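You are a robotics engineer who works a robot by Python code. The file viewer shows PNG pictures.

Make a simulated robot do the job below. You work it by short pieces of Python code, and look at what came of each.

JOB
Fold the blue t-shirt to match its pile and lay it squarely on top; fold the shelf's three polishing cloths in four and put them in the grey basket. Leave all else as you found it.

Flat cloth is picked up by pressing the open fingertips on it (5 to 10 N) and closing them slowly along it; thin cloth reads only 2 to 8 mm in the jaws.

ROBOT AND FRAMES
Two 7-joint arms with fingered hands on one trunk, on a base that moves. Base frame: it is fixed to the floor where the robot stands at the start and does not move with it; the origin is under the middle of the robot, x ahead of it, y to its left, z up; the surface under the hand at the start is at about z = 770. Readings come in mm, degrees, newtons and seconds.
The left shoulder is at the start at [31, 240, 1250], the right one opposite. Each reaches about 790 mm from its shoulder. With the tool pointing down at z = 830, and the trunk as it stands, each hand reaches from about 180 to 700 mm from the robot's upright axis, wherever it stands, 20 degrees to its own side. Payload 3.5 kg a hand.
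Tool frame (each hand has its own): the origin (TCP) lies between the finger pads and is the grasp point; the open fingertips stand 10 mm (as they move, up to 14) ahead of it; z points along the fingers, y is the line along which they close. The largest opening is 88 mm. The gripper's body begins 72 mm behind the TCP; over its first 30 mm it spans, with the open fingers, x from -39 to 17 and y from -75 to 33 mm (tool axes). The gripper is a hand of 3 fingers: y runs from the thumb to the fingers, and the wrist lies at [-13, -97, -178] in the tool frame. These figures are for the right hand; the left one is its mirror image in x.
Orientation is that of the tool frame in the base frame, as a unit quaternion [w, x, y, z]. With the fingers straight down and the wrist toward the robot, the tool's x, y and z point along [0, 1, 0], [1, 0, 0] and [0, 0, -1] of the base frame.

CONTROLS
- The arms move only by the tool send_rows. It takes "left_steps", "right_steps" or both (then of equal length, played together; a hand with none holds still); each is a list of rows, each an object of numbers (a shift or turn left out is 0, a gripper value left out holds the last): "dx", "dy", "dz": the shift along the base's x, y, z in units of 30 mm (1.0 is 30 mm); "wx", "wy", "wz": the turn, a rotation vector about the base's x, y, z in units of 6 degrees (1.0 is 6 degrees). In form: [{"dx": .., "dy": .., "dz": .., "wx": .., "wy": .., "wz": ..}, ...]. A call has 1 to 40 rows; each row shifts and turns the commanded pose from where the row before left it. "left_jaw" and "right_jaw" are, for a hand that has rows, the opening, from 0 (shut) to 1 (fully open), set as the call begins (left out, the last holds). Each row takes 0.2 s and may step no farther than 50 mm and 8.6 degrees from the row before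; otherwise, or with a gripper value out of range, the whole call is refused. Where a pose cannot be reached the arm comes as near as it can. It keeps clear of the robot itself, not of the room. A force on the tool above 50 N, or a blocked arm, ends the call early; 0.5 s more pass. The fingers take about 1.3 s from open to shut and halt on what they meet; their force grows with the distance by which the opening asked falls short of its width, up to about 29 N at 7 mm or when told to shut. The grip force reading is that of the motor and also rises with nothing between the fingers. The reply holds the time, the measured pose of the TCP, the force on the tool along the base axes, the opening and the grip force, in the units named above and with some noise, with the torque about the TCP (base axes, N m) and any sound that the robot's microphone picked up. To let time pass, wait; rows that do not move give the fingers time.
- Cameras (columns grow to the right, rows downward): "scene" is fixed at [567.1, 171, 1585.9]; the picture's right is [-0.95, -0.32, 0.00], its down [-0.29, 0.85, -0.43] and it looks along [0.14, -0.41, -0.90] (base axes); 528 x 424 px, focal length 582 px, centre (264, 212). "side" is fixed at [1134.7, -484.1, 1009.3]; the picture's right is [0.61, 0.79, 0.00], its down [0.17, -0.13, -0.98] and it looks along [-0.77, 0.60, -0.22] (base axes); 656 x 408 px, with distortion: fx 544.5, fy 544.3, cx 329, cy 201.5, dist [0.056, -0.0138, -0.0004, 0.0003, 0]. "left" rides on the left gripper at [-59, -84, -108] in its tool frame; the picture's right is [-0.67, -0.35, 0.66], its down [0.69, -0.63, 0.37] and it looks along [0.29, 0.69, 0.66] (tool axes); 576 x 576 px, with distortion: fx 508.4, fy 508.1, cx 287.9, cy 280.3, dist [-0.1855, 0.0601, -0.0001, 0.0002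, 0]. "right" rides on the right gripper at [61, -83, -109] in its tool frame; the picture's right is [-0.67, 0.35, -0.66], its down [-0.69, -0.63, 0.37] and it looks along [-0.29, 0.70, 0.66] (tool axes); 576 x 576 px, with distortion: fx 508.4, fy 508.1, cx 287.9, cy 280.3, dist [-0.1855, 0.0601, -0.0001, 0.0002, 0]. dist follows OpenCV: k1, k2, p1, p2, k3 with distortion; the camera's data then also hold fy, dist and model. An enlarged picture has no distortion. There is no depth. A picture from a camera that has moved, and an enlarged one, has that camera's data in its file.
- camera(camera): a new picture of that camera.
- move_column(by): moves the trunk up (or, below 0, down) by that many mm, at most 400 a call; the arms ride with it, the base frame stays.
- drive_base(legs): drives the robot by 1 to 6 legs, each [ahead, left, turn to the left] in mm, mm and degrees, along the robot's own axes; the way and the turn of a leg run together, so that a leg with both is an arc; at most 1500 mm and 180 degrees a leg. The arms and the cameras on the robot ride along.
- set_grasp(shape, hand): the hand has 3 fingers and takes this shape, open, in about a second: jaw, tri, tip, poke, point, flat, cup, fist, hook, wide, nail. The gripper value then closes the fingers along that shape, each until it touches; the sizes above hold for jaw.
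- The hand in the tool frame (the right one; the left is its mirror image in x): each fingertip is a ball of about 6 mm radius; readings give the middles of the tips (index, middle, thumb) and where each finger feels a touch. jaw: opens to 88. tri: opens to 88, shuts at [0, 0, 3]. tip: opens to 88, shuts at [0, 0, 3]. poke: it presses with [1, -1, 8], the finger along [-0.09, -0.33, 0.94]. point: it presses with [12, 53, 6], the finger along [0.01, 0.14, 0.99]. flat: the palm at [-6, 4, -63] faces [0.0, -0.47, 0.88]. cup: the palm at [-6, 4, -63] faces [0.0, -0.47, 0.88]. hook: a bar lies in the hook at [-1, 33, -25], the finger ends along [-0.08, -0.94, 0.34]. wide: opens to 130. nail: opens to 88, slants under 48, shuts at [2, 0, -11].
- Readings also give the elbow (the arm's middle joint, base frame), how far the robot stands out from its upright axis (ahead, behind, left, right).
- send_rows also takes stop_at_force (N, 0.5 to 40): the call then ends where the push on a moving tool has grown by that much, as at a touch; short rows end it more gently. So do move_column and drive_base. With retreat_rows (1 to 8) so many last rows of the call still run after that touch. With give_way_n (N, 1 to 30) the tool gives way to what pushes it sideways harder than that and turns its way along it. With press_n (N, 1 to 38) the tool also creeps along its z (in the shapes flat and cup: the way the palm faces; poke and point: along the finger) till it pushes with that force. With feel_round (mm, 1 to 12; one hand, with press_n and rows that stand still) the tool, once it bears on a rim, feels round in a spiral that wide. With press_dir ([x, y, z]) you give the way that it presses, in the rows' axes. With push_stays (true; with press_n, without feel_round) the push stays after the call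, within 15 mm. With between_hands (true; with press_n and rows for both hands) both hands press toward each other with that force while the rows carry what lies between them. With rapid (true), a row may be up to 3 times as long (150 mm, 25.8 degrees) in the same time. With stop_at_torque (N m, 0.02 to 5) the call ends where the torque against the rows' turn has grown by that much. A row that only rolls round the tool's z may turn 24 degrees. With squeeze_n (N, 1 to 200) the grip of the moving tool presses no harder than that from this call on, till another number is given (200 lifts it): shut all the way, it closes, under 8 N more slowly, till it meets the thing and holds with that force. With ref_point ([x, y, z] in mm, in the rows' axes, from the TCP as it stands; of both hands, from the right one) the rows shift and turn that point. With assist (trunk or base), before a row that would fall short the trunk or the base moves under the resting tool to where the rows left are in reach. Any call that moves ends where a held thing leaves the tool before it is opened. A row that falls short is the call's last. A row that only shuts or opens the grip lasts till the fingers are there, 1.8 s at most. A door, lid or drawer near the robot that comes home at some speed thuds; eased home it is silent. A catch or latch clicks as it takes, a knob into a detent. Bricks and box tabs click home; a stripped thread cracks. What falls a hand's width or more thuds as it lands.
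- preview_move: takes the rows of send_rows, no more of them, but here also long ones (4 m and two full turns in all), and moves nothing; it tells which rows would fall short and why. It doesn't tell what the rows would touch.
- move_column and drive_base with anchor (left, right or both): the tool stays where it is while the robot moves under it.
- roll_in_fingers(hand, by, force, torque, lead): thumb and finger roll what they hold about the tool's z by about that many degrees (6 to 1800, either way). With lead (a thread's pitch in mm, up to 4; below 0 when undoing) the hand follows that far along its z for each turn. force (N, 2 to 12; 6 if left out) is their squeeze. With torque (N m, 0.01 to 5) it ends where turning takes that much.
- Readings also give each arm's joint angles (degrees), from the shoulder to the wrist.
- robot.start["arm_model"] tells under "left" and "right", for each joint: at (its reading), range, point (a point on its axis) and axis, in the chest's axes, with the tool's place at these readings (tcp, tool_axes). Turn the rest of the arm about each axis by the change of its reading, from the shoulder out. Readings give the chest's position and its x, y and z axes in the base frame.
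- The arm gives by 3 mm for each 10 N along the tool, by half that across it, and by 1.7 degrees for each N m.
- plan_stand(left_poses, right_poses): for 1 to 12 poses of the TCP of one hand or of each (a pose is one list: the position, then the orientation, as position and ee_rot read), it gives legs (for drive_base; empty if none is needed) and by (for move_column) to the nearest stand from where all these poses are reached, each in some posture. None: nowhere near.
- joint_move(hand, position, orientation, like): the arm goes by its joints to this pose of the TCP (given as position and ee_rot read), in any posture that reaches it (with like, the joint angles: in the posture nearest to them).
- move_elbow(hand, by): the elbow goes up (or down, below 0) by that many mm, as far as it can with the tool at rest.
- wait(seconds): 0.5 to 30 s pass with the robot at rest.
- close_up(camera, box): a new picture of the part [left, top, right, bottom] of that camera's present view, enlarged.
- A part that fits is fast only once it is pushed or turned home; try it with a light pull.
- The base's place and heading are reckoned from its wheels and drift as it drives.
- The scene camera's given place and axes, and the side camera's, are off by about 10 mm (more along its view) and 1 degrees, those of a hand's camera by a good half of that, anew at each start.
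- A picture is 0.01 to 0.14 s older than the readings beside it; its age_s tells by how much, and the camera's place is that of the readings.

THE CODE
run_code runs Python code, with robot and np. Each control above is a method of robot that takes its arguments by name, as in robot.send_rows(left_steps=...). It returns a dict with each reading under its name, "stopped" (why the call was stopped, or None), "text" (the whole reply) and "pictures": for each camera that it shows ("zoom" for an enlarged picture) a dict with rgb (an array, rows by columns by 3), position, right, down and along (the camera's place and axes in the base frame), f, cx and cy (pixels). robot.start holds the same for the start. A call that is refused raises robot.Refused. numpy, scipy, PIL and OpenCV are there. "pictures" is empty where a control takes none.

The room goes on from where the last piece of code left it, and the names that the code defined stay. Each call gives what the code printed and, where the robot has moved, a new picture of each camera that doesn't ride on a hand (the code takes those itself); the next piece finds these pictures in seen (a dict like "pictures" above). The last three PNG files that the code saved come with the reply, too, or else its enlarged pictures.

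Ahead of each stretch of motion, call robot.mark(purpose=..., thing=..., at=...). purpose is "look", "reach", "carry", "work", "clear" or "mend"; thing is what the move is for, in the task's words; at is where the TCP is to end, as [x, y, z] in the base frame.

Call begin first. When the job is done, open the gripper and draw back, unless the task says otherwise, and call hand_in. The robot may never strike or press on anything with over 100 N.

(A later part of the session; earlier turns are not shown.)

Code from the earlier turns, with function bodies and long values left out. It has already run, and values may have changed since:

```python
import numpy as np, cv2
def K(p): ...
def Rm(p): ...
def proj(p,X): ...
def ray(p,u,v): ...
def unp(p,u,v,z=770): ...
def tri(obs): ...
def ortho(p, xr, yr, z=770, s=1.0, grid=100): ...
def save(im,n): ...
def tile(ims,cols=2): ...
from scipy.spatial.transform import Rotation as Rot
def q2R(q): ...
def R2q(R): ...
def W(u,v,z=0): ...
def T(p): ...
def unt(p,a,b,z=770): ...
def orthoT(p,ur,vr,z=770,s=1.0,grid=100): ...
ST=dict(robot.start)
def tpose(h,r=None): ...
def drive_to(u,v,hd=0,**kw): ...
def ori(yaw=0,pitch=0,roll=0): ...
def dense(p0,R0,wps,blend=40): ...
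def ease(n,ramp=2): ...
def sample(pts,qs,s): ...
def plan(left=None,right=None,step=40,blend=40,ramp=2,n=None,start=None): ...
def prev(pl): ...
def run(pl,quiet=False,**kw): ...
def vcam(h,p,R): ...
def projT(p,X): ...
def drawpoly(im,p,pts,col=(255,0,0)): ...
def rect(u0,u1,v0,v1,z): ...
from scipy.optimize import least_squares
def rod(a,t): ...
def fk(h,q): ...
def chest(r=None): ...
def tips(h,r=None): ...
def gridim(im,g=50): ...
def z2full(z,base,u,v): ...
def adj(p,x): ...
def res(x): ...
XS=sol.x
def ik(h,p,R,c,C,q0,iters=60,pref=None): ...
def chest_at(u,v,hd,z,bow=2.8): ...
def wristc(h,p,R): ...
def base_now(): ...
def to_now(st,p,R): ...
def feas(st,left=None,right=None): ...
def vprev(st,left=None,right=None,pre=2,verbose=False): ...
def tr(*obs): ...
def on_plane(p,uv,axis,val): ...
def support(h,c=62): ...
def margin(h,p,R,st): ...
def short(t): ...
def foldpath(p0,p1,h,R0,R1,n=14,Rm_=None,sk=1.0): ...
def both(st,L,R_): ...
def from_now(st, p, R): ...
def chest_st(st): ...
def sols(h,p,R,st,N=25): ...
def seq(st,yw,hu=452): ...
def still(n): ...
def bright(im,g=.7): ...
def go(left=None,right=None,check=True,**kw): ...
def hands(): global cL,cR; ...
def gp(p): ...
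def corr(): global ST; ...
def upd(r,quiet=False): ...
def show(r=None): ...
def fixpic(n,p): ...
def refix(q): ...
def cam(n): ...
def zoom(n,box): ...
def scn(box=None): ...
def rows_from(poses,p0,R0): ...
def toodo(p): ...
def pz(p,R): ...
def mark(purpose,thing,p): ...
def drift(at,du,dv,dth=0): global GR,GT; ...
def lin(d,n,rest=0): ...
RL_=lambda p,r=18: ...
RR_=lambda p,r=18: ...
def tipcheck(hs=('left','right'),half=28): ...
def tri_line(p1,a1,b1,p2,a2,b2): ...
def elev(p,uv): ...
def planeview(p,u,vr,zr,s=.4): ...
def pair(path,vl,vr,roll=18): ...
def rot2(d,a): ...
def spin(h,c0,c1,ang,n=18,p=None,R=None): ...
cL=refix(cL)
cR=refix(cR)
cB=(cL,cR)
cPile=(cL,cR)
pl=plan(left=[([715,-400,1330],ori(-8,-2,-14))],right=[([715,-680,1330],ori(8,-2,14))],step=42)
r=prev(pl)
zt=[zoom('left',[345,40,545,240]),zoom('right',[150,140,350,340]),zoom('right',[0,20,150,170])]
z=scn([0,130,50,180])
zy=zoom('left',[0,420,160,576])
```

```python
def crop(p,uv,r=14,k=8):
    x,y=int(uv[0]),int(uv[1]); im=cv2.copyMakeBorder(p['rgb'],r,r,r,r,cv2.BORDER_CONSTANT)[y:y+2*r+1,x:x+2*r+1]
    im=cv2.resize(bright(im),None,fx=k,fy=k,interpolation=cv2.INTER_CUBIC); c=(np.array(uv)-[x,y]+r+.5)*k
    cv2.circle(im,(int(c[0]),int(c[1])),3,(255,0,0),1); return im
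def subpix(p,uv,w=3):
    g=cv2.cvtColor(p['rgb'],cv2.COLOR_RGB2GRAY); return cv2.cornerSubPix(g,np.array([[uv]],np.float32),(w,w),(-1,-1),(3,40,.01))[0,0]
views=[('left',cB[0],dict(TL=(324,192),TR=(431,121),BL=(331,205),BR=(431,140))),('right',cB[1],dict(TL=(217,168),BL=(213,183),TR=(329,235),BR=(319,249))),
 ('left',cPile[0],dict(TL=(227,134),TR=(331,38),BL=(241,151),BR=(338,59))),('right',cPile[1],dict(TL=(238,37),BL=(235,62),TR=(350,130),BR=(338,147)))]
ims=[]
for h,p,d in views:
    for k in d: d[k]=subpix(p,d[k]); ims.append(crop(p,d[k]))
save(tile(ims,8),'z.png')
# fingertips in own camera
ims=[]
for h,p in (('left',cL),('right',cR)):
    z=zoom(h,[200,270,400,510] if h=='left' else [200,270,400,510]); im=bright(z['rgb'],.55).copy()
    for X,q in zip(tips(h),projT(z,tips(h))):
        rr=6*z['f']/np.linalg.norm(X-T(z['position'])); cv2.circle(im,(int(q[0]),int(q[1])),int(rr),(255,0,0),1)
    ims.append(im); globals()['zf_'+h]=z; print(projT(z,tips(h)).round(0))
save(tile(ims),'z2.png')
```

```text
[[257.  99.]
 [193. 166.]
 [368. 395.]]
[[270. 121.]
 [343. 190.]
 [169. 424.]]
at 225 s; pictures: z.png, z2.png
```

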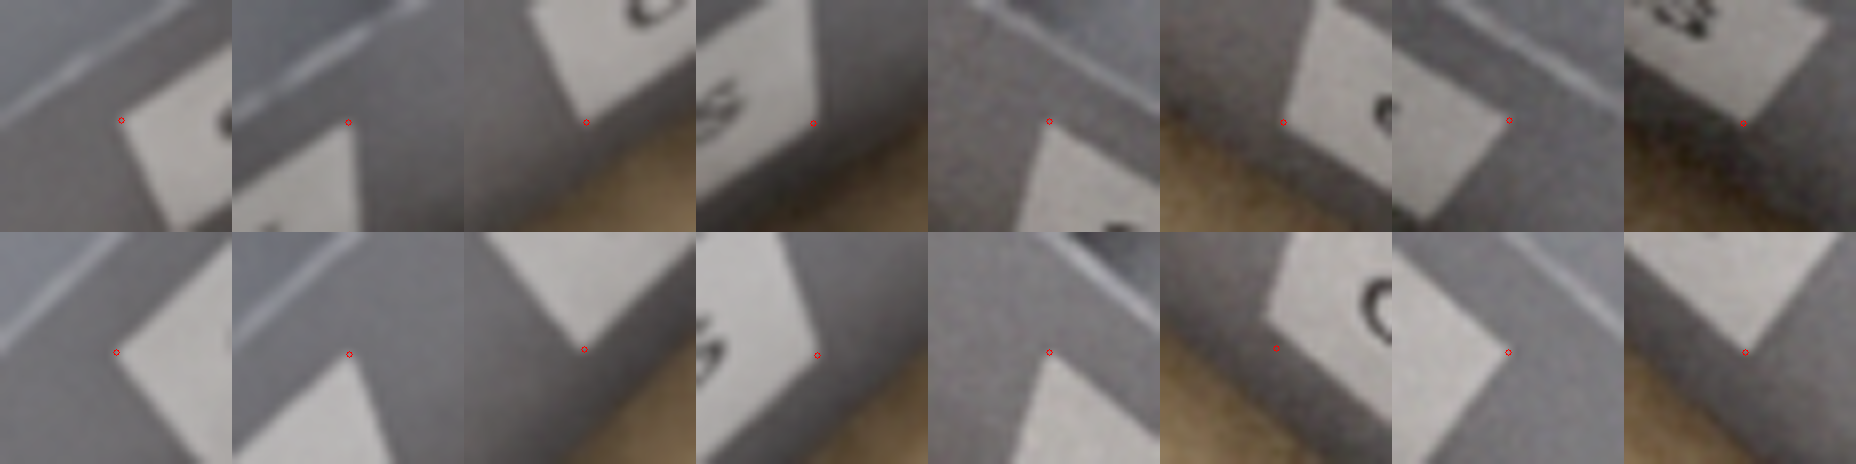

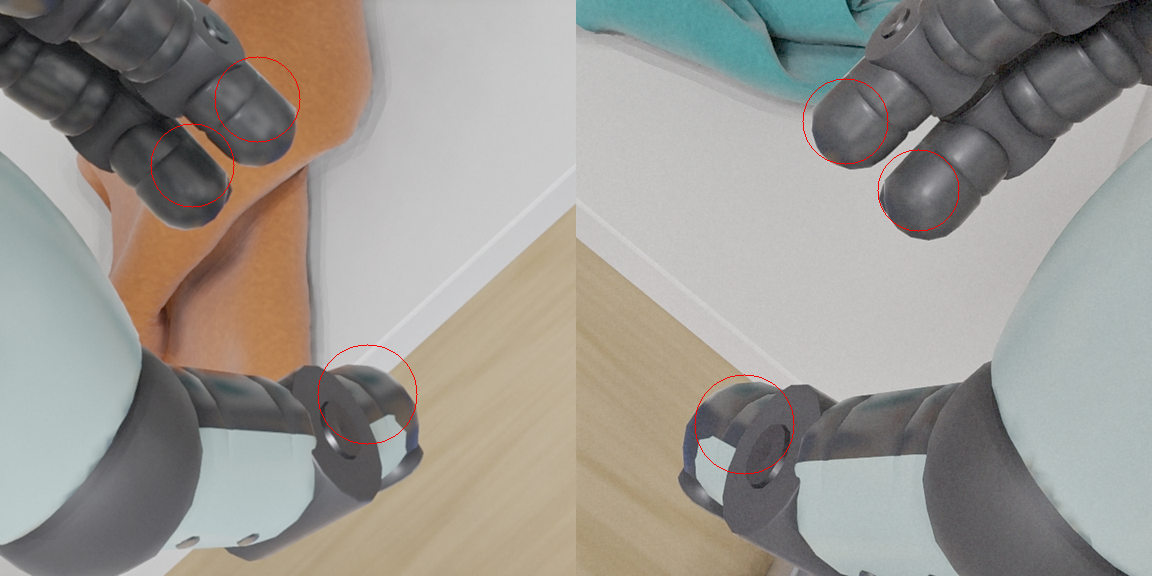

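```python
HC={'left':np.zeros(6),'right':np.zeros(6)}
def camadj(p,x):
    q=dict(p); M=Rm(p); q['position']=np.array(p['position'])+x[:3]@M
    M2=Rot.from_rotvec(x[3:],degrees=True).as_matrix()@M
    q['right'],q['down'],q['along']=M2; return q
views[3][2]['BL']=np.array([233.8,58.3])
# two more pairs from earlier stops at the same stand
extra=[('left',vcam('left',[696.8,-836.9,925.1],ori(-.1,.1,-18.2)),dict(TL=(363,208),TR=(552,84),BL=(376,240),BR=(551,126))),
       ('right',vcam('right',[701.5,-1135.9,924.5],ori(.2,.1,17.9)),dict(TR=(194,196),BR=(182,229))),
       ('left',vcam('left',[570,-890,989.7],ori(0,24.7,-18.1)),dict(TL=(182,80),BL=(197,101))),
       ('right',vcam('right',[570,-1095.7,989.6],ori(-.1,25,18.1)),dict(TR=(372,52),BR=(359,74))),
       ('left',vcam('left',[708,-883.9,858.1],ori(.1,38.3,-17.6)),dict(TL=(158,42),BL=(182,74))),
       ('right',vcam('right',[708.5,-1089.1,858.1],ori(.1,37.7,17.8)),dict(TR=(397,8),BR=(378,46)))]
tipobs={'left':[(0,(254,123)),(1,(189,186))],'right':[(0,(276,129)),(1,(349,199))]}
keys=['TL','TR','BL','BR']; X0=np.array([[850,-900,820],[850,-1055,820],[852,-900,790],[852,-1055,790.]])
def res(x):
    H={'left':x[:6],'right':x[6:12]}; X=x[12:].reshape(4,3); r=[]
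    for (h,p,d),sg in zip(views+extra,[1.]*4+[1.8]*6):
        q=camadj(p,H[h])
        for k,uv in d.items(): r+=list((projT(q,X[keys.index(k)])[0]-uv)/sg)
    for h in H:
        q=camadj(globals()['zf_'+h],H[h])
        for i,uv in tipobs[h]: r+=list((projT(q,tips(h)[i])[0]-uv)/5)
        r+=list(H[h][:3]/4)+list(H[h][3:]/.5)
    return np.array(r)
sol=least_squares(res,np.r_[np.zeros(12),X0.ravel()]); print(sol.x[:12].round(2),sol.x[12:].reshape(4,3).round(0),np.abs(sol.fun).max(),sol.fun.std())
HC={'left':sol.x[:6],'right':sol.x[6:12]}
def fixpic(n,p):
    if n=='scene': return adj(p,XS)
    if n=='side': return adj(p,XD)
    q=camadj(p,HC[n]); q['raw']={k:np.array(q[k]) for k in ('position','right','down','along')}; return refix(q)
XD=np.zeros(6)
print('neck',tr((camadj(cB[0],HC['left']),361,244),(camadj(cB[1],HC['right']),181,226)),tr((camadj(cB[0],HC['left']),463,171),(camadj(cB[1],HC['right']),297,289)))
hands()
zt=[zoom('left',[345,40,545,240]),zoom('right',[150,140,350,340])]
for n,a,b in (('left tip',(35,510),(635-576,75)),('front-left kink',(245,512),(600-576,265)),('front kink',(411,448),(675-576,413)),('peak',(295,198),(960-576,255)),('peak2',(140,250),(810-576,175))): print(n,tr((zt[0],*a),(zt[1],*b)))
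for uv in [(576,197),(340,417),(165,565)]: print('shelf top edge',[unt(cL,*uv,zz).round(0) for zz in (1105,1110)])
print(unt(cR,0,203,1108).round(0),unt(cR,240,405,1108).round(0))
```

```text
[-0.5  -3.9  -0.29  0.17 -0.39 -0.18 -0.32 -0.41  8.56  0.14  0.15 -0.11] [[  844.  -905.   827.]
 [  847. -1055.   827.]
 [  847.  -905.   792.]
 [  852. -1055.   790.]] 2.1388371411808897 0.5318770909787884
neck (array([ 777.5, -907.4,  788.7]), array([1.7, 1.7])) (array([  791.4, -1058.1,   784.1]), array([0.1, 0.1]))
left tip (array([ 984. , -526.8, 1113.9]), array([2.4, 2.4]))
front-left kink (array([ 915. , -568.9, 1110.6]), array([0.4, 0.4]))
front kink (array([ 889.3, -616.8, 1109.9]), array([1., 1.]))
peak (array([ 959.1, -650.5, 1164. ]), array([2.9, 2.9]))
peak2 (array([ 961.3, -600.1, 1169.6]), array([13.2, 13.2]))
shelf top edge [array([ 834., -651., 1105.]), array([ 831., -648., 1110.])]
shelf top edge [array([ 837., -392., 1105.]), array([ 834., -393., 1110.])]
shelf top edge [array([ 839., -204., 1105.]), array([ 836., -207., 1110.])]
[ 835. -469. 1108.] [ 836. -714. 1108.]
at 225 s; pictures: h.png
```

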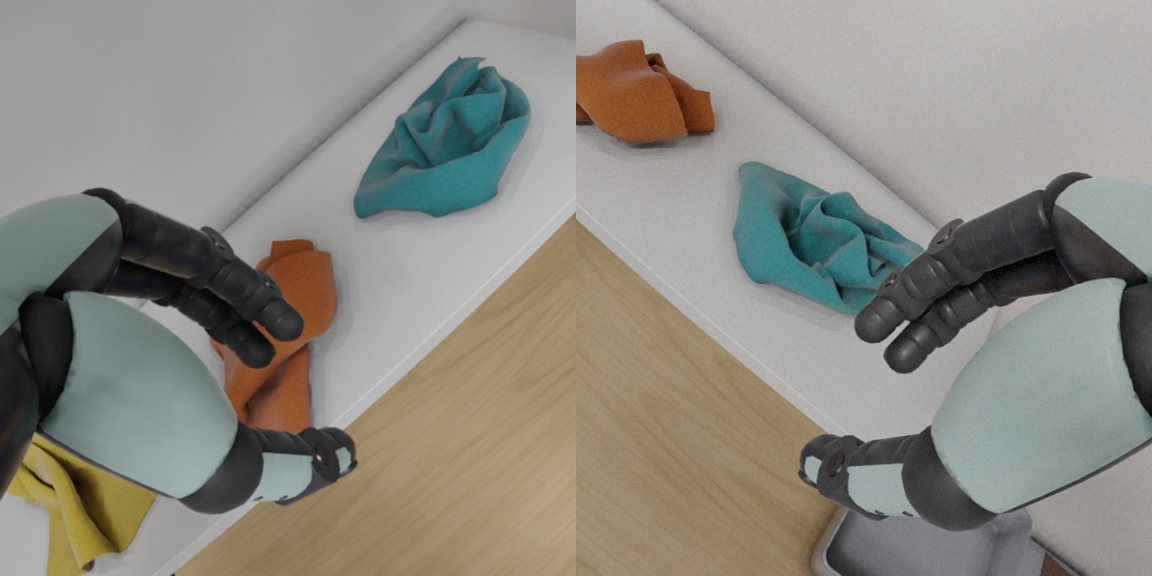

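```python
gT=np.array([910,-616,1131.]); RgT=ori(10,-12,0)
pl=plan(right=[([895,-620,1200],ori(10,-14,2)),(gT+[-1,0,30],RgT),(gT,RgT)],left=[([600,-260,1200],ori(-5,0,-60)),([560,-215,1060],ori(0,0,-105))],step=40,blend=25); r=prev(pl)
if 'every row' in r['text']:
    mark('reach','teal polishing cloth',gT)
    k=len(pl['right_steps'])-3
    run({h:v[:k] for h,v in pl.items()},right_jaw=0.62,left_jaw=0.7); rest={h:v[k:] for h,v in pl.items()}
    hands(); im=bright(cR['rgb']).copy()
    for X in (gT,gT+RgT.apply([0,33,3]),gT+RgT.apply([0,-33,3])):
        q=projT(cR,X)[0]; cv2.circle(im,(int(q[0]),int(q[1])),5,(255,0,0),1)
    save(im,'z.png')
```

```text
15 rows: every row is in reach
left fingertips at the last pose, as now bent (base frame): [[606.0, 37.0, 1066.0], [608.0, 33.0, 1052.0], [566.0, 17.0, 1061.0]]
right fingertips at the last pose, as now bent (base frame): [[1086.0, -173.0, 1133.0], [1094.0, -185.0, 1133.0], [1053.0, -202.0, 1123.0]]
t 229.2 stopped: None
  left p [ 573.  -229.1 1103.8] ypr [ -1.5  -0.4 -91.1] F [ 1.6 -3.5  1.2] w 61.6 gf 0.0 elb [ 214. -119. 1000.] q [-6, 31, 26, 110, 138, -80, 47]
  right p [ 903.1 -616.6 1176.2] ypr [ 10.3 -12.8   0.6] F [ 0.9 -0.6  1.4] w 54.0 gf 0.1 elb [ 530. -808. 1291.] q [92, 31, -65, 53, 80, -64, 52]
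  base [ 196. -523.] -1.6 chest [ 181. -523. 1253.] trav [-329.0, 126.0]
at 229 s; pictures: scene, side, h.png, z.png
```

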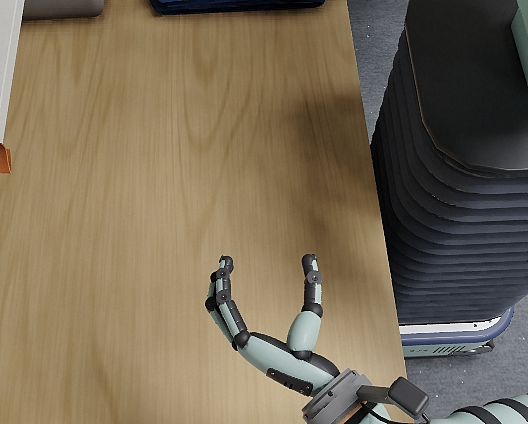

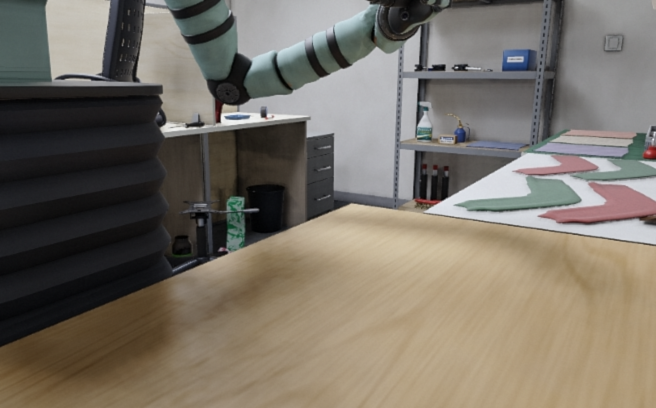

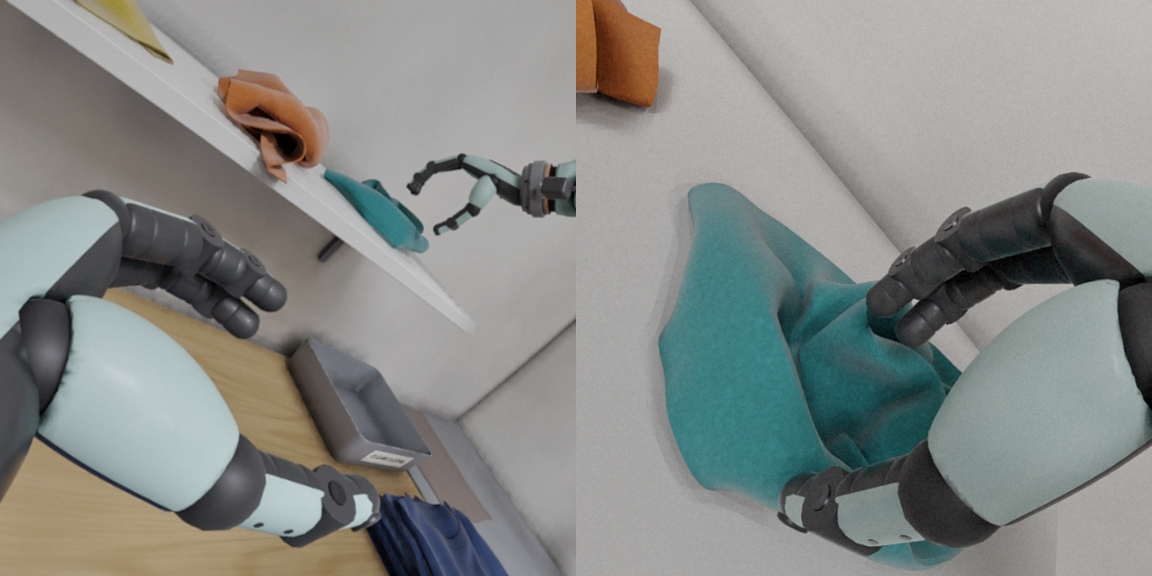

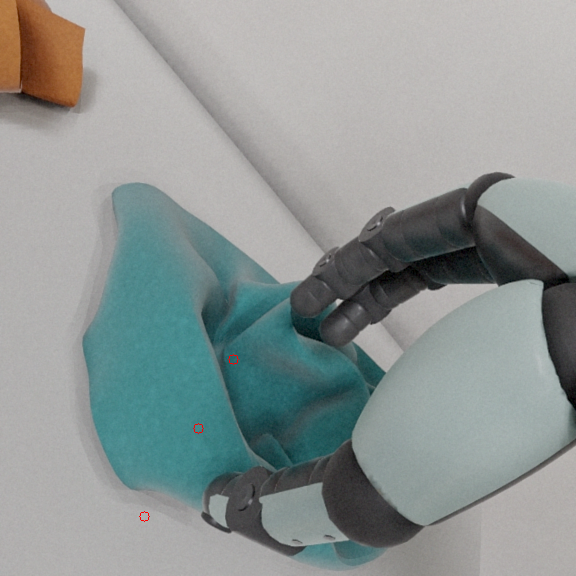

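```python
print([projT(cR,X)[0].round(0) for X in (gT+RgT.apply([0,33,3]),gT,gT+RgT.apply([0,-33,3]))])
def curve_tri(p1,pts1,p2,pts2):
    pts2=np.array(pts2,float); d=np.vstack([np.linspace(pts2[i],pts2[i+1],25) for i in range(len(pts2)-1)])
    out=[]
    for a in pts1:
        best=min((tr((p1,*a),(p2,*b)) for b in d),key=lambda x:x[1][0]); out.append(best); print(a,best)
    return out
_=curve_tri(cR,[(201,320),(222,385),(240,440),(262,462)],zt[0],[(150,378),(200,388),(260,372),(320,348),(385,318),(440,265)])
zo=zoom('left',[205,55,345,195]); save(bright(zo['rgb']),'z.png')
```

```text
[array([234., 360.]), array([198., 429.]), array([144., 517.])]
(201, 320) (array([ 927.2, -589.3, 1148.5]), array([0., 0.]))
(222, 385) (array([ 920.4, -610.3, 1142.5]), array([0., 0.]))
(240, 440) (array([ 880.8, -613.5, 1172.4]), array([0., 0.]))
(262, 462) (array([1059.5, -716.5,  987.8]), array([0., 0.]))
at 229 s; pictures: z.png
```

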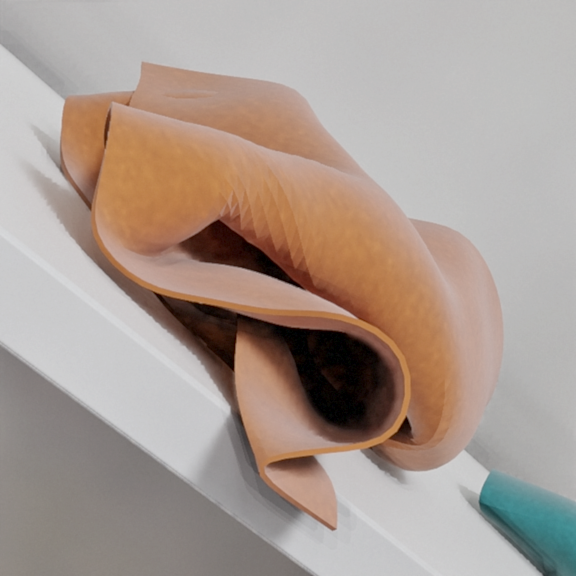

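```python
gT=np.array([914,-612,1130.])
pl=plan(right=[(gT+[-1,0,25],RgT),(gT,RgT)],left=[([560,-215,1060],ori(0,0,-105))],step=22,blend=8)
run(pl,quiet=True)
def shut(hs,sq=22):
    kw={}
    for h in hs: kw[h+'_steps']=still(1); kw[h+'_jaw']=0
    r=upd(robot.send_rows(**kw,squeeze_n=sq),True)
    for i in range(2):
        if all(ST[h+'_finger_force']>8 for h in hs): break
        r=upd(robot.send_rows(**{h+'_steps':still(3) for h in hs}),True)
    for h in hs: print(h,'w',ST[h+'_grip_width'],'gf',ST[h+'_finger_force'],ST[h+'_fingertips'],'t',ST['time'])
mark('work','teal polishing cloth (pinch)',gT)
shut(['right'])
hands()
```

```text
right w 0.0 gf 21.8 [[2.3, 1.8, 3.1], [-10.2, -0.4, 3.8], [-1.2, -7.9, 2.8]] t 233.4
at 234 s; pictures: scene, side, h.png
```

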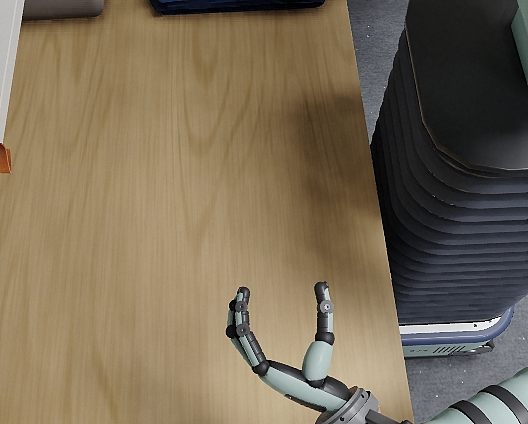

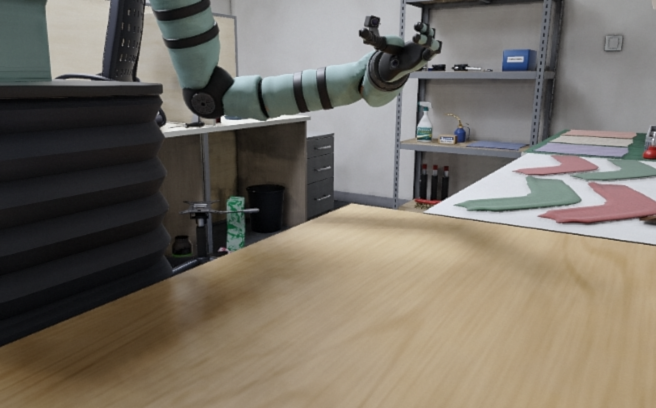

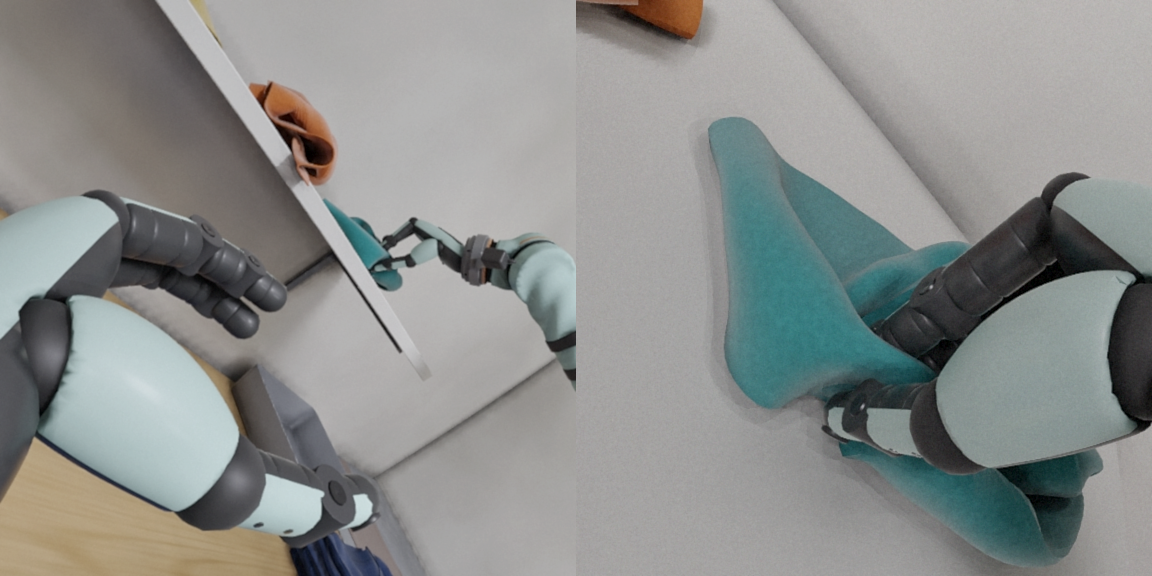

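```python
pl=plan(right=[([895,-614,1240],ori(10,-14,0)),([760,-600,1330],ori(15,-5,5)),([600,-450,1310],ori(25,0,12))],step=38,blend=60,ramp=3); r=prev(pl)
def views4(sb=None,db=None):
    global cL,cR,cS,cD
    cL,cR,cS,cD=cam('left'),cam('right'),cam('scene'),cam('side')
    save(bright(tile([cL['rgb'],cR['rgb']]),.8),'h.png')
if 'every row' in r['text']:
    mark('carry','teal polishing cloth',[600,-450,1310])
    run(pl); views4()
```

```text
17 rows: every row is in reach
right fingertips at the last pose, as now bent (base frame): [[717.0, -163.0, 1308.0], [726.0, -174.0, 1304.0], [715.0, -173.0, 1307.0]]
t 237.6 stopped: None
  left p [ 559.7 -215.1 1059.9] ypr [  -0.2    0.2 -105.1] F [ 0.8 -4.4  3.4] w 61.6 gf 0.3 elb [ 199. -162.  979.] q [-8, 22, 27, 100, 148, -85, 41]
  right p [ 599.2 -450.2 1309.4] ypr [24.9  0.2 11.9] F [-1.7  1.7  0.8] w 0.0 gf 22.6 elb [ 497. -814. 1413.] q [113, 39, -63, 99, 116, -90, 94]
  base [ 196. -523.] -1.6 chest [ 180. -523. 1254.] trav [-329.0, 126.0]
at 238 s; pictures: scene, side, h.png
```

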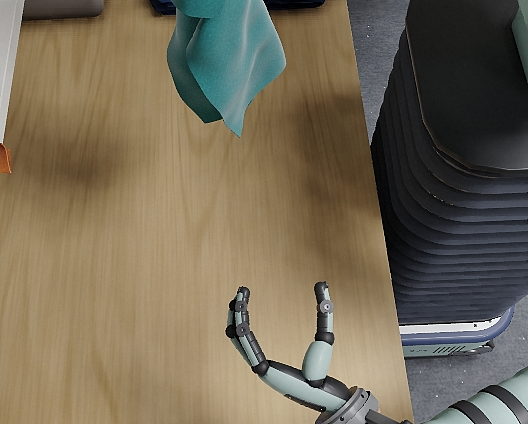

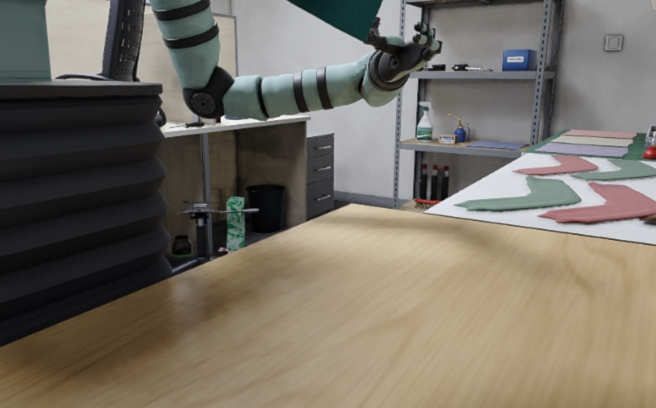

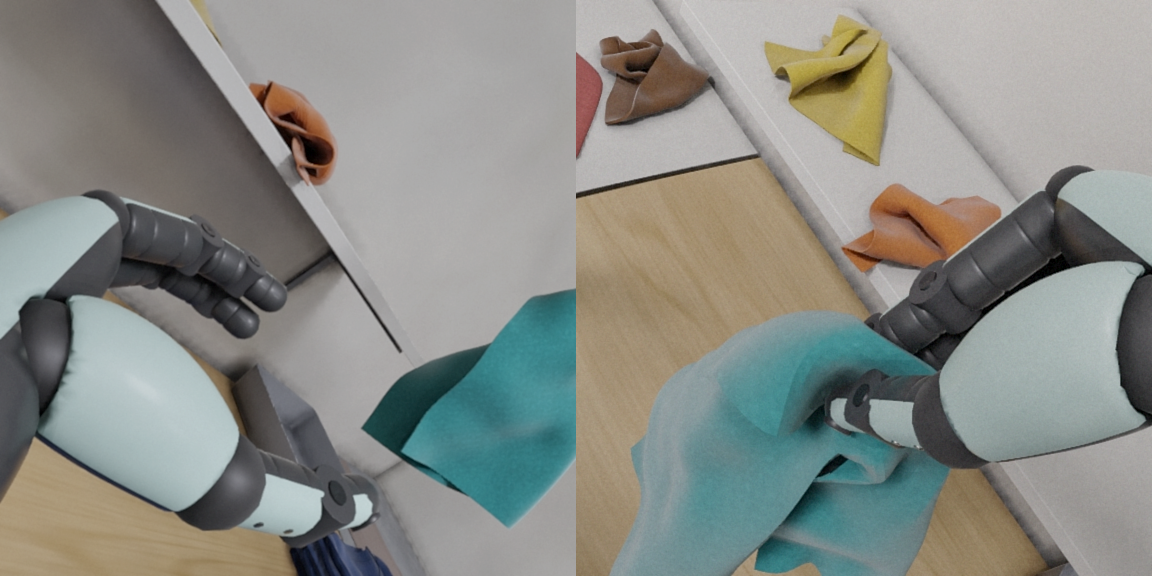

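```python
import inspect
views4()
show()
```

```text
t 237.6 stopped: None
  left p [ 559.7 -215.1 1059.9] ypr [  -0.2    0.2 -105.1] F [ 0.8 -4.4  3.4] w 61.6 gf 0.3 elb [ 199. -162.  979.] q [-8, 22, 27, 100, 148, -85, 41]
  right p [ 599.2 -450.2 1309.4] ypr [24.9  0.2 11.9] F [-1.7  1.7  0.8] w 0.0 gf 22.6 elb [ 497. -814. 1413.] q [113, 39, -63, 99, 116, -90, 94]
  base [ 196. -523.] -1.6 chest [ 180. -523. 1254.] trav [-329.0, 126.0]
at 240 s; pictures: h.png
```

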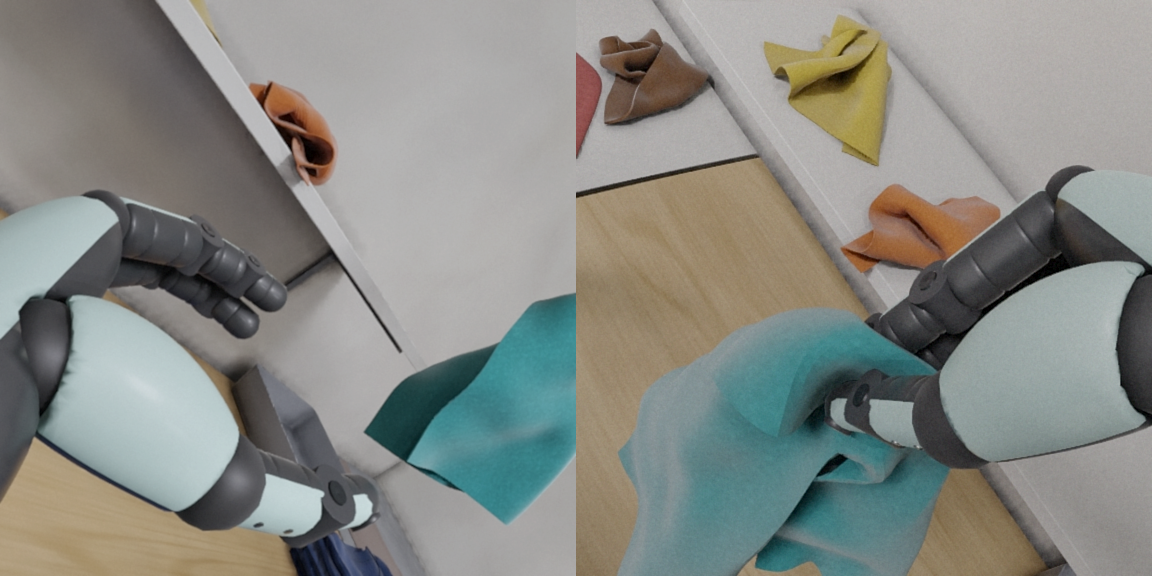

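```python
S=cam('scene');D=cam('side')
save(tile([S['rgb'],D['rgb']]),'a.png')
```

```text
at 240 s; pictures: a.png
```

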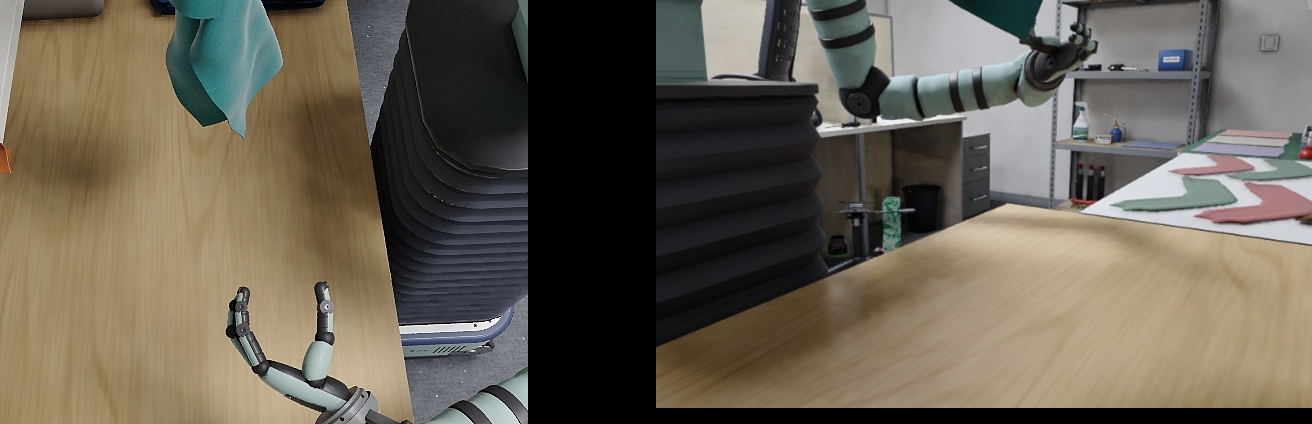

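```python
zS=zoom('scene',[140,0,310,150]); zL=zoom('left',[330,280,576,540]); zD=zoom('side',[260,0,420,100])
save(bright(tile([gridim(zS['rgb']),gridim(zL['rgb'])]),.8),'a.png'); save(bright(gridim(zD['rgb']),.6),'b.png')
print(zS['rgb'].shape,zL['rgb'].shape,zD['rgb'].shape)
```

```text
(424, 528, 3) (576, 576, 3) (412, 656, 3)
at 240 s; pictures: a.png, b.png
```

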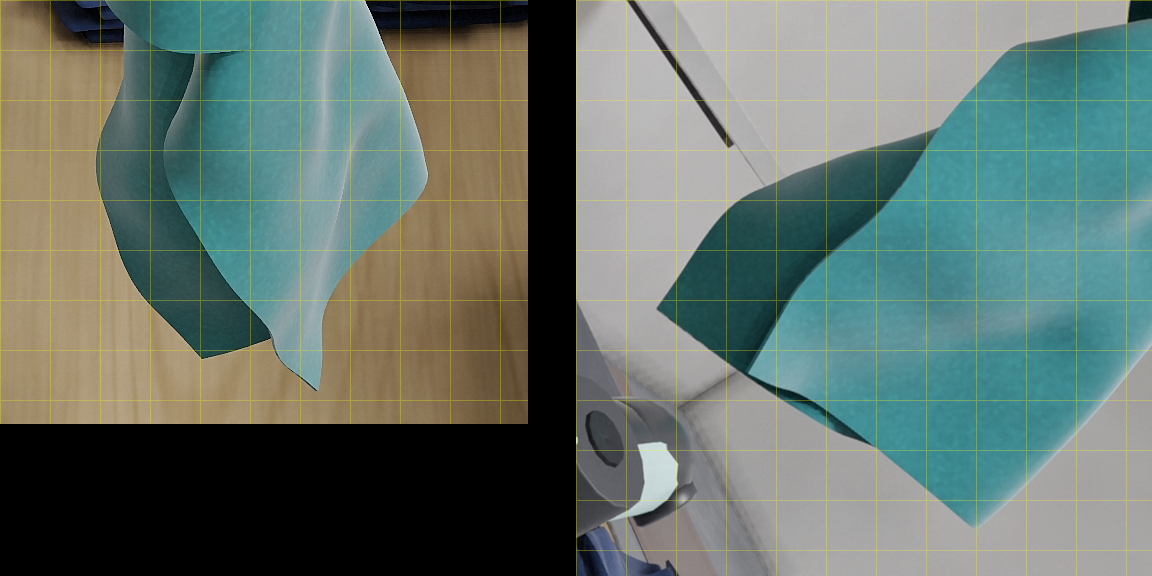

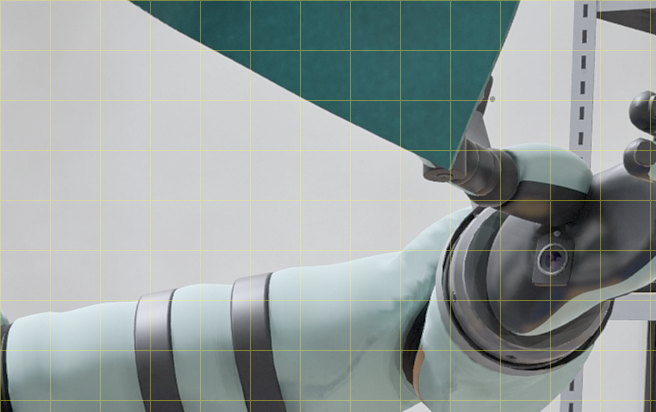

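```python
print('c1',tr((zS,318,390),(zL,399,527)))
print('c2',tr((zS,202,358),(zL,81,309)))
print('c2 side',tr((zS,202,358),(zD,449,169)), 'c1 side',tr((zS,318,390),(zD,449,169)))
print('bend',tr((zS,270,335),(zL,173,373)))
cR=cam('right')
print(tips('right'))
zR=zoom('right',[0,250,400,576])
save(bright(gridim(zR['rgb']),.8),'a.png')
print('right point', [tr((zS,428,178),(zR,a,b)) for a,b in [(60,300)]])
```

```text
c1 (array([ 562.2, -378.2, 1083.2]), array([36.7, 36.7]))
c2 (array([ 640.3, -423.3, 1035.8]), array([6.5, 6.5]))
c2 side (array([ 644.6, -415. , 1042.8]), array([0.6, 0.6])) c1 side (array([ 611.8, -382.3, 1050. ]), array([15.3, 15.3]))
bend (array([ 608.2, -422.6, 1051.8]), array([9.5, 9.5]))
[[ 598.64489307 -444.18164482 1307.21544491]
 [ 603.19639933 -456.61546812 1302.90454839]
 [ 593.32230164 -452.67209761 1305.48563804]]
right point [(array([ 563.6, -387.5, 1181.7]), array([5.8, 5.8]))]
at 240 s; pictures: a.png
```

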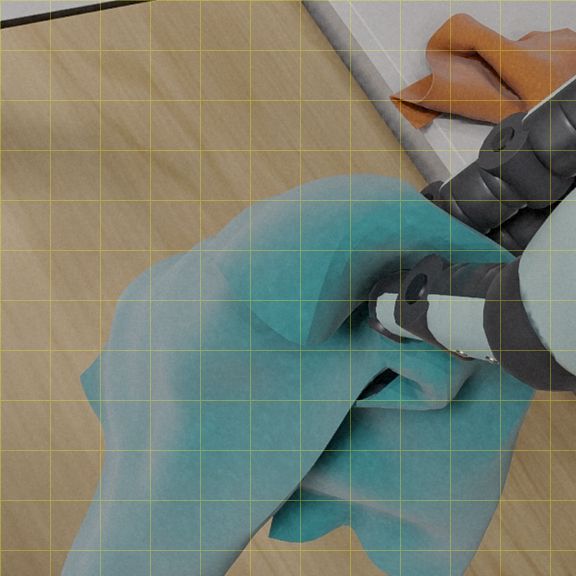

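```python
print(tr((zS,318,390),(zL,173,373)))
print(tr((zS,428,178),(zL,399,527)))
print(tr((zS,428,178),(zL,399,527),(zR,80,378)))
print(tr((zL,399,527),(zR,80,378)))
print(tr((zS,318,390),(zR,80,378)))
print(tr((zS,202,358),(zR,80,378)))
for X in [(642,-418,1040)]:
    print(projT(zR,X))
save(bright(gridim(cR['rgb']),.8),'a.png')
```

```text
(array([ 593.1, -390.7, 1056. ]), array([6., 6.]))
(array([ 544.9, -468.2, 1084.3]), array([5.4, 5.4]))
(array([ 554.3, -422.8, 1105.9]), array([19.7, 29.5, 30.1]))
(array([ 555.3, -406.2, 1091.8]), array([26., 26.]))
(array([ 595. , -395.2, 1042.7]), array([3.8, 3.8]))
(array([ 616.6, -399. , 1055.8]), array([27.6, 27.6]))
[[193.31110741 363.71575951]]
at 240 s; pictures: a.png
```

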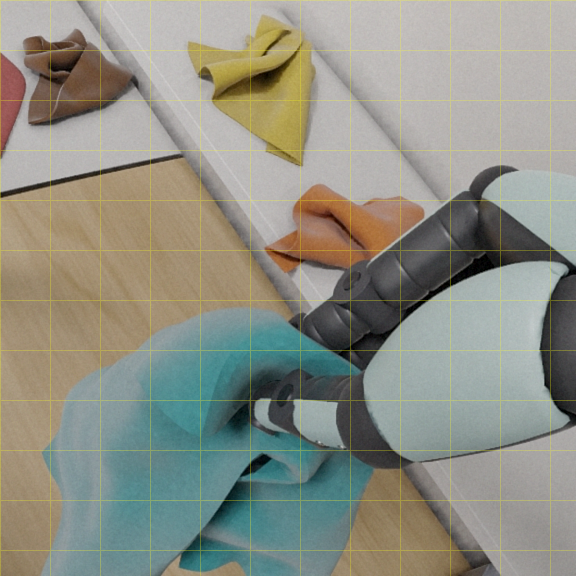

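```python
def ldir(*obs):
    ns=[]
    for p,a,b in obs:
        n=np.cross(T(ray(p,*a)),T(ray(p,*b))); ns.append(n/np.linalg.norm(n))
    u,s,vt=np.linalg.svd(np.array(ns)); d=vt[-1]
    p,a,b=obs[0]
    # sign: toward b
    ra,rb=T(ray(p,*a)),T(ray(p,*b)); ra/=np.linalg.norm(ra); rb/=np.linalg.norm(rb)
    if d@(rb-ra*(rb@ra))<0: d=-d
    return d.round(3),s.round(3)
ea=ldir((zS,(202,358),(140,295)),(zL,(81,309),(150,213)),(zD,(449,169),(520,0)))
eb=ldir((zS,(202,358),(268,339)),(zL,(81,309),(170,372)),(zD,(449,169),(250,65)))
print(ea,eb, np.degrees(np.arccos(ea[0]@eb[0])), np.cross(ea[0],eb[0]))
print(ldir((zS,(202,358),(140,295)),(zL,(81,309),(150,213))), ldir((zS,(202,358),(268,339)),(zL,(81,309),(170,372))))
print(T(cL['position']))
```

```text
(array([ 0.443, -0.08 ,  0.893]), array([1.726, 0.139, 0.026])) (array([-0.905,  0.046,  0.423]), array([1.546, 0.782, 0.008])) 91.53892048213666 [-0.074918 -0.995554 -0.052022]
(array([0.373, 0.033, 0.927]), array([1.41 , 0.114])) (array([-0.908,  0.041,  0.418]), array([1.25 , 0.661]))
[ 479.47520382  -91.9016104  1090.4157554 ]
at 240 s; pictures: none, as the robot has not moved
```

```python
pR,RRr=tpose('right'); pL,RLl=tpose('left')
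P2=np.array([642,-418,1040.]); EA=np.array([.42,-.04,.905]); EB=np.array([-.905,.045,.42])
def cand(ang,pnew,roll,back=70,yawL=None):
    Z=Rot.from_euler('z',ang,degrees=True)
    c=np.array(pnew)+Z.apply(P2-pR); a,b=Z.apply(EA),Z.apply(EB)
    RLn=ori(ang-90-4 if yawL is None else yawL,0,roll); g=c+16*a+16*b
    pre=g-back*RLn.apply([0,0,1])
    pl=plan(left=[(pre,RLn)],right=[(pnew,Z*RRr)])
    print(ang,pnew,roll,'corner',c.round(),'pre',pre.round()); prev(pl); return pl
for ang,pn,roll in [(90,(610,-430,1320),-115),(100,(610,-430,1320),-115),(100,(610,-430,1340),-120),(110,(620,-430,1340),-120)]:
    cand(ang,pn,roll)
print([ (j['range']) for j in robot.start['arm_model']['left']['joints']] if 'joints' in robot.start['arm_model']['left'] else robot.start['arm_model']['left'])
```

```text
90 (610, -430, 1320) -115 corner [ 578. -387. 1051.] pre [ 582. -332. 1042.]
15 rows: every row is in reach
left fingertips at the last pose, as now bent (base frame): [[688.0, -56.0, 1047.0], [691.0, -61.0, 1034.0], [620.0, -83.0, 1042.0]]
right fingertips at the last pose, as now bent (base frame): [[716.0, -148.0, 1318.0], [725.0, -138.0, 1314.0], [726.0, -150.0, 1317.0]]
100 (610, -430, 1320) -115 corner [ 571. -393. 1051.] pre [ 566. -338. 1042.]
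16 rows: every row is in reach
left fingertips at the last pose, as now bent (base frame): [[672.0, -63.0, 1047.0], [676.0, -67.0, 1035.0], [610.0, -102.0, 1043.0]]
right fingertips at the last pose, as now bent (base frame): [[717.0, -150.0, 1319.0], [724.0, -139.0, 1315.0], [727.0, -150.0, 1318.0]]
100 (610, -430, 1340) -120 corner [ 571. -393. 1071.] pre [ 566. -341. 1057.]
16 rows: every row is in reach
left fingertips at the last pose, as now bent (base frame): [[673.0, -65.0, 1063.0], [678.0, -70.0, 1050.0], [612.0, -105.0, 1058.0]]
right fingertips at the last pose, as now bent (base frame): [[717.0, -150.0, 1339.0], [724.0, -139.0, 1335.0], [727.0, -150.0, 1337.0]]
110 (620, -430, 1340) -120 corner [ 575. -401. 1071.] pre [ 561. -350. 1057.]
18 rows: right hand would fall short: row 16, 17 (row 16: joint 5, 6 at its end (1 is at the shoulder); short by 3.0 mm and 5.0 degrees; no clear posture reaches the last pose from here; it does with the base 100.0 mm ahead and 0.0 to the left; it does with the tool turned by [28.0, -10.0, 0.0] degrees about the base axes; with assist the robot looks for a place from which the rows are in reach)
left fingertips at the last pose, as now bent (base frame): [[670.0, -69.0, 1062.0], [675.0, -74.0, 1050.0], [616.0, -119.0, 1058.0]]
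right fingertips at the last pose, as now bent (base frame): [[727.0, -146.0, 1338.0], [733.0, -133.0, 1334.0], [737.0, -144.0, 1337.0]]
{'at': [20.23, -6.37, -12.76, 115.38, 27.61, -119.97, 54.45], 'range': [[-66.0, 170.0], [-23.0, 147.0], [-147.0, 147.0], [2.0, 144.0], [-164.0, 164.0], [-164.0, 164.0], [-172.0, 172.0]], 'point': [[37.6, 173.6, 1.0], [44.5, 240.7, 2.2], [73.3, 229.1, -82.7], [166.0, 192.9, -270.7], [245.8, 164.4, -225.8], [374.5, 119.3, -87.2], [409.7, 119.3, -129.5]], 'axis': [[0.0005, -0.9555, -0.295], [0.9377, -0.1021, 0.3322], [-0.3188, 0.1281, 0.9391], [-0.3422, -0.9396, 0.012], [-0.662, 0.232, -0.7127], [-0.8612, -0.5039, -0.0658], [-0.6396, 0.0001, 0.7687]], 'slides': [False, False, False, False, False, False, False], 'tcp': [479.9, 106.6, -260.2], 'tool_axes': [[-0.0005, 1.0, -0.0006], [0.9988, 0.0005, 0.0482], [0.0482, -0.0006, -0.9988]]}
at 240 s; pictures: scene, side
```

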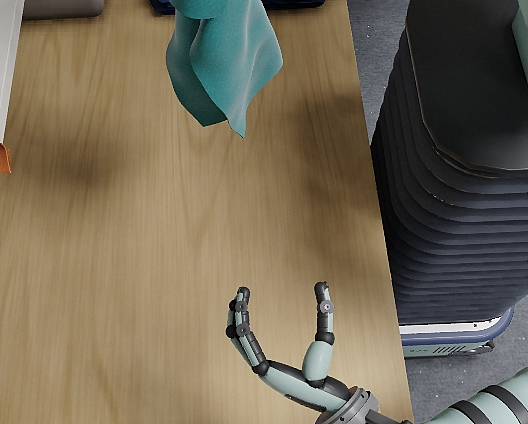

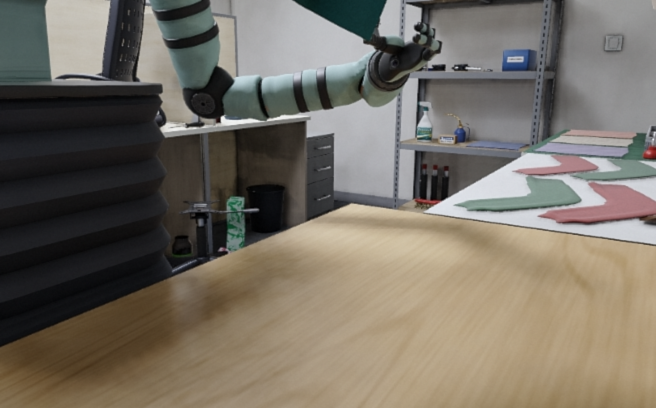

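```python
pl=cand(95,(610,-425,1318),-115,back=80)
mark('reach','teal polishing cloth',(575,-392,1068))
run(pl,left_jaw=0.55)
upd(robot.send_rows(left_steps=still(2)),True)
views4()
c=np.array([574,-385,1049.])
a=projT(cS,c)[0]; zS=zoom('scene',[a[0]-75,max(0,a[1]-80),a[0]+75,max(0,a[1]-80)+130])
save(bright(tile([gridim(zS['rgb']),gridim(cL['rgb'])]),.8),'a.png')
```

```text
95 (610, -425, 1318) -115 corner [ 574. -385. 1049.] pre [ 574. -320. 1036.]
16 rows: every row is in reach
left fingertips at the last pose, as now bent (base frame): [[673.0, -46.0, 1042.0], [677.0, -51.0, 1029.0], [609.0, -79.0, 1037.0]]
right fingertips at the last pose, as now bent (base frame): [[715.0, -144.0, 1316.0], [723.0, -133.0, 1312.0], [725.0, -145.0, 1315.0]]
t 244.0 stopped: None
  left p [ 573.4 -319.7 1036.4] ypr [   1.2   -0.2 -114.9] F [ 0.3 -3.8  2.1] w 48.7 gf 0.0 elb [ 194. -242.  956.] q [-8, 7, 15, 103, 140, -74, 32]
  right p [ 612.4 -424.1 1317.8] ypr [120.3   0.3  11.8] F [-2.6  2.4  1. ] w 0.0 gf 22.1 elb [ 498. -645. 1365.] q [112, 3, -30, 28, 165, -149, 8]
  base [ 196. -523.] -1.6 chest [ 180. -523. 1254.] trav [-329.0, 126.0]
at 245 s; pictures: scene, side, h.png, a.png
```

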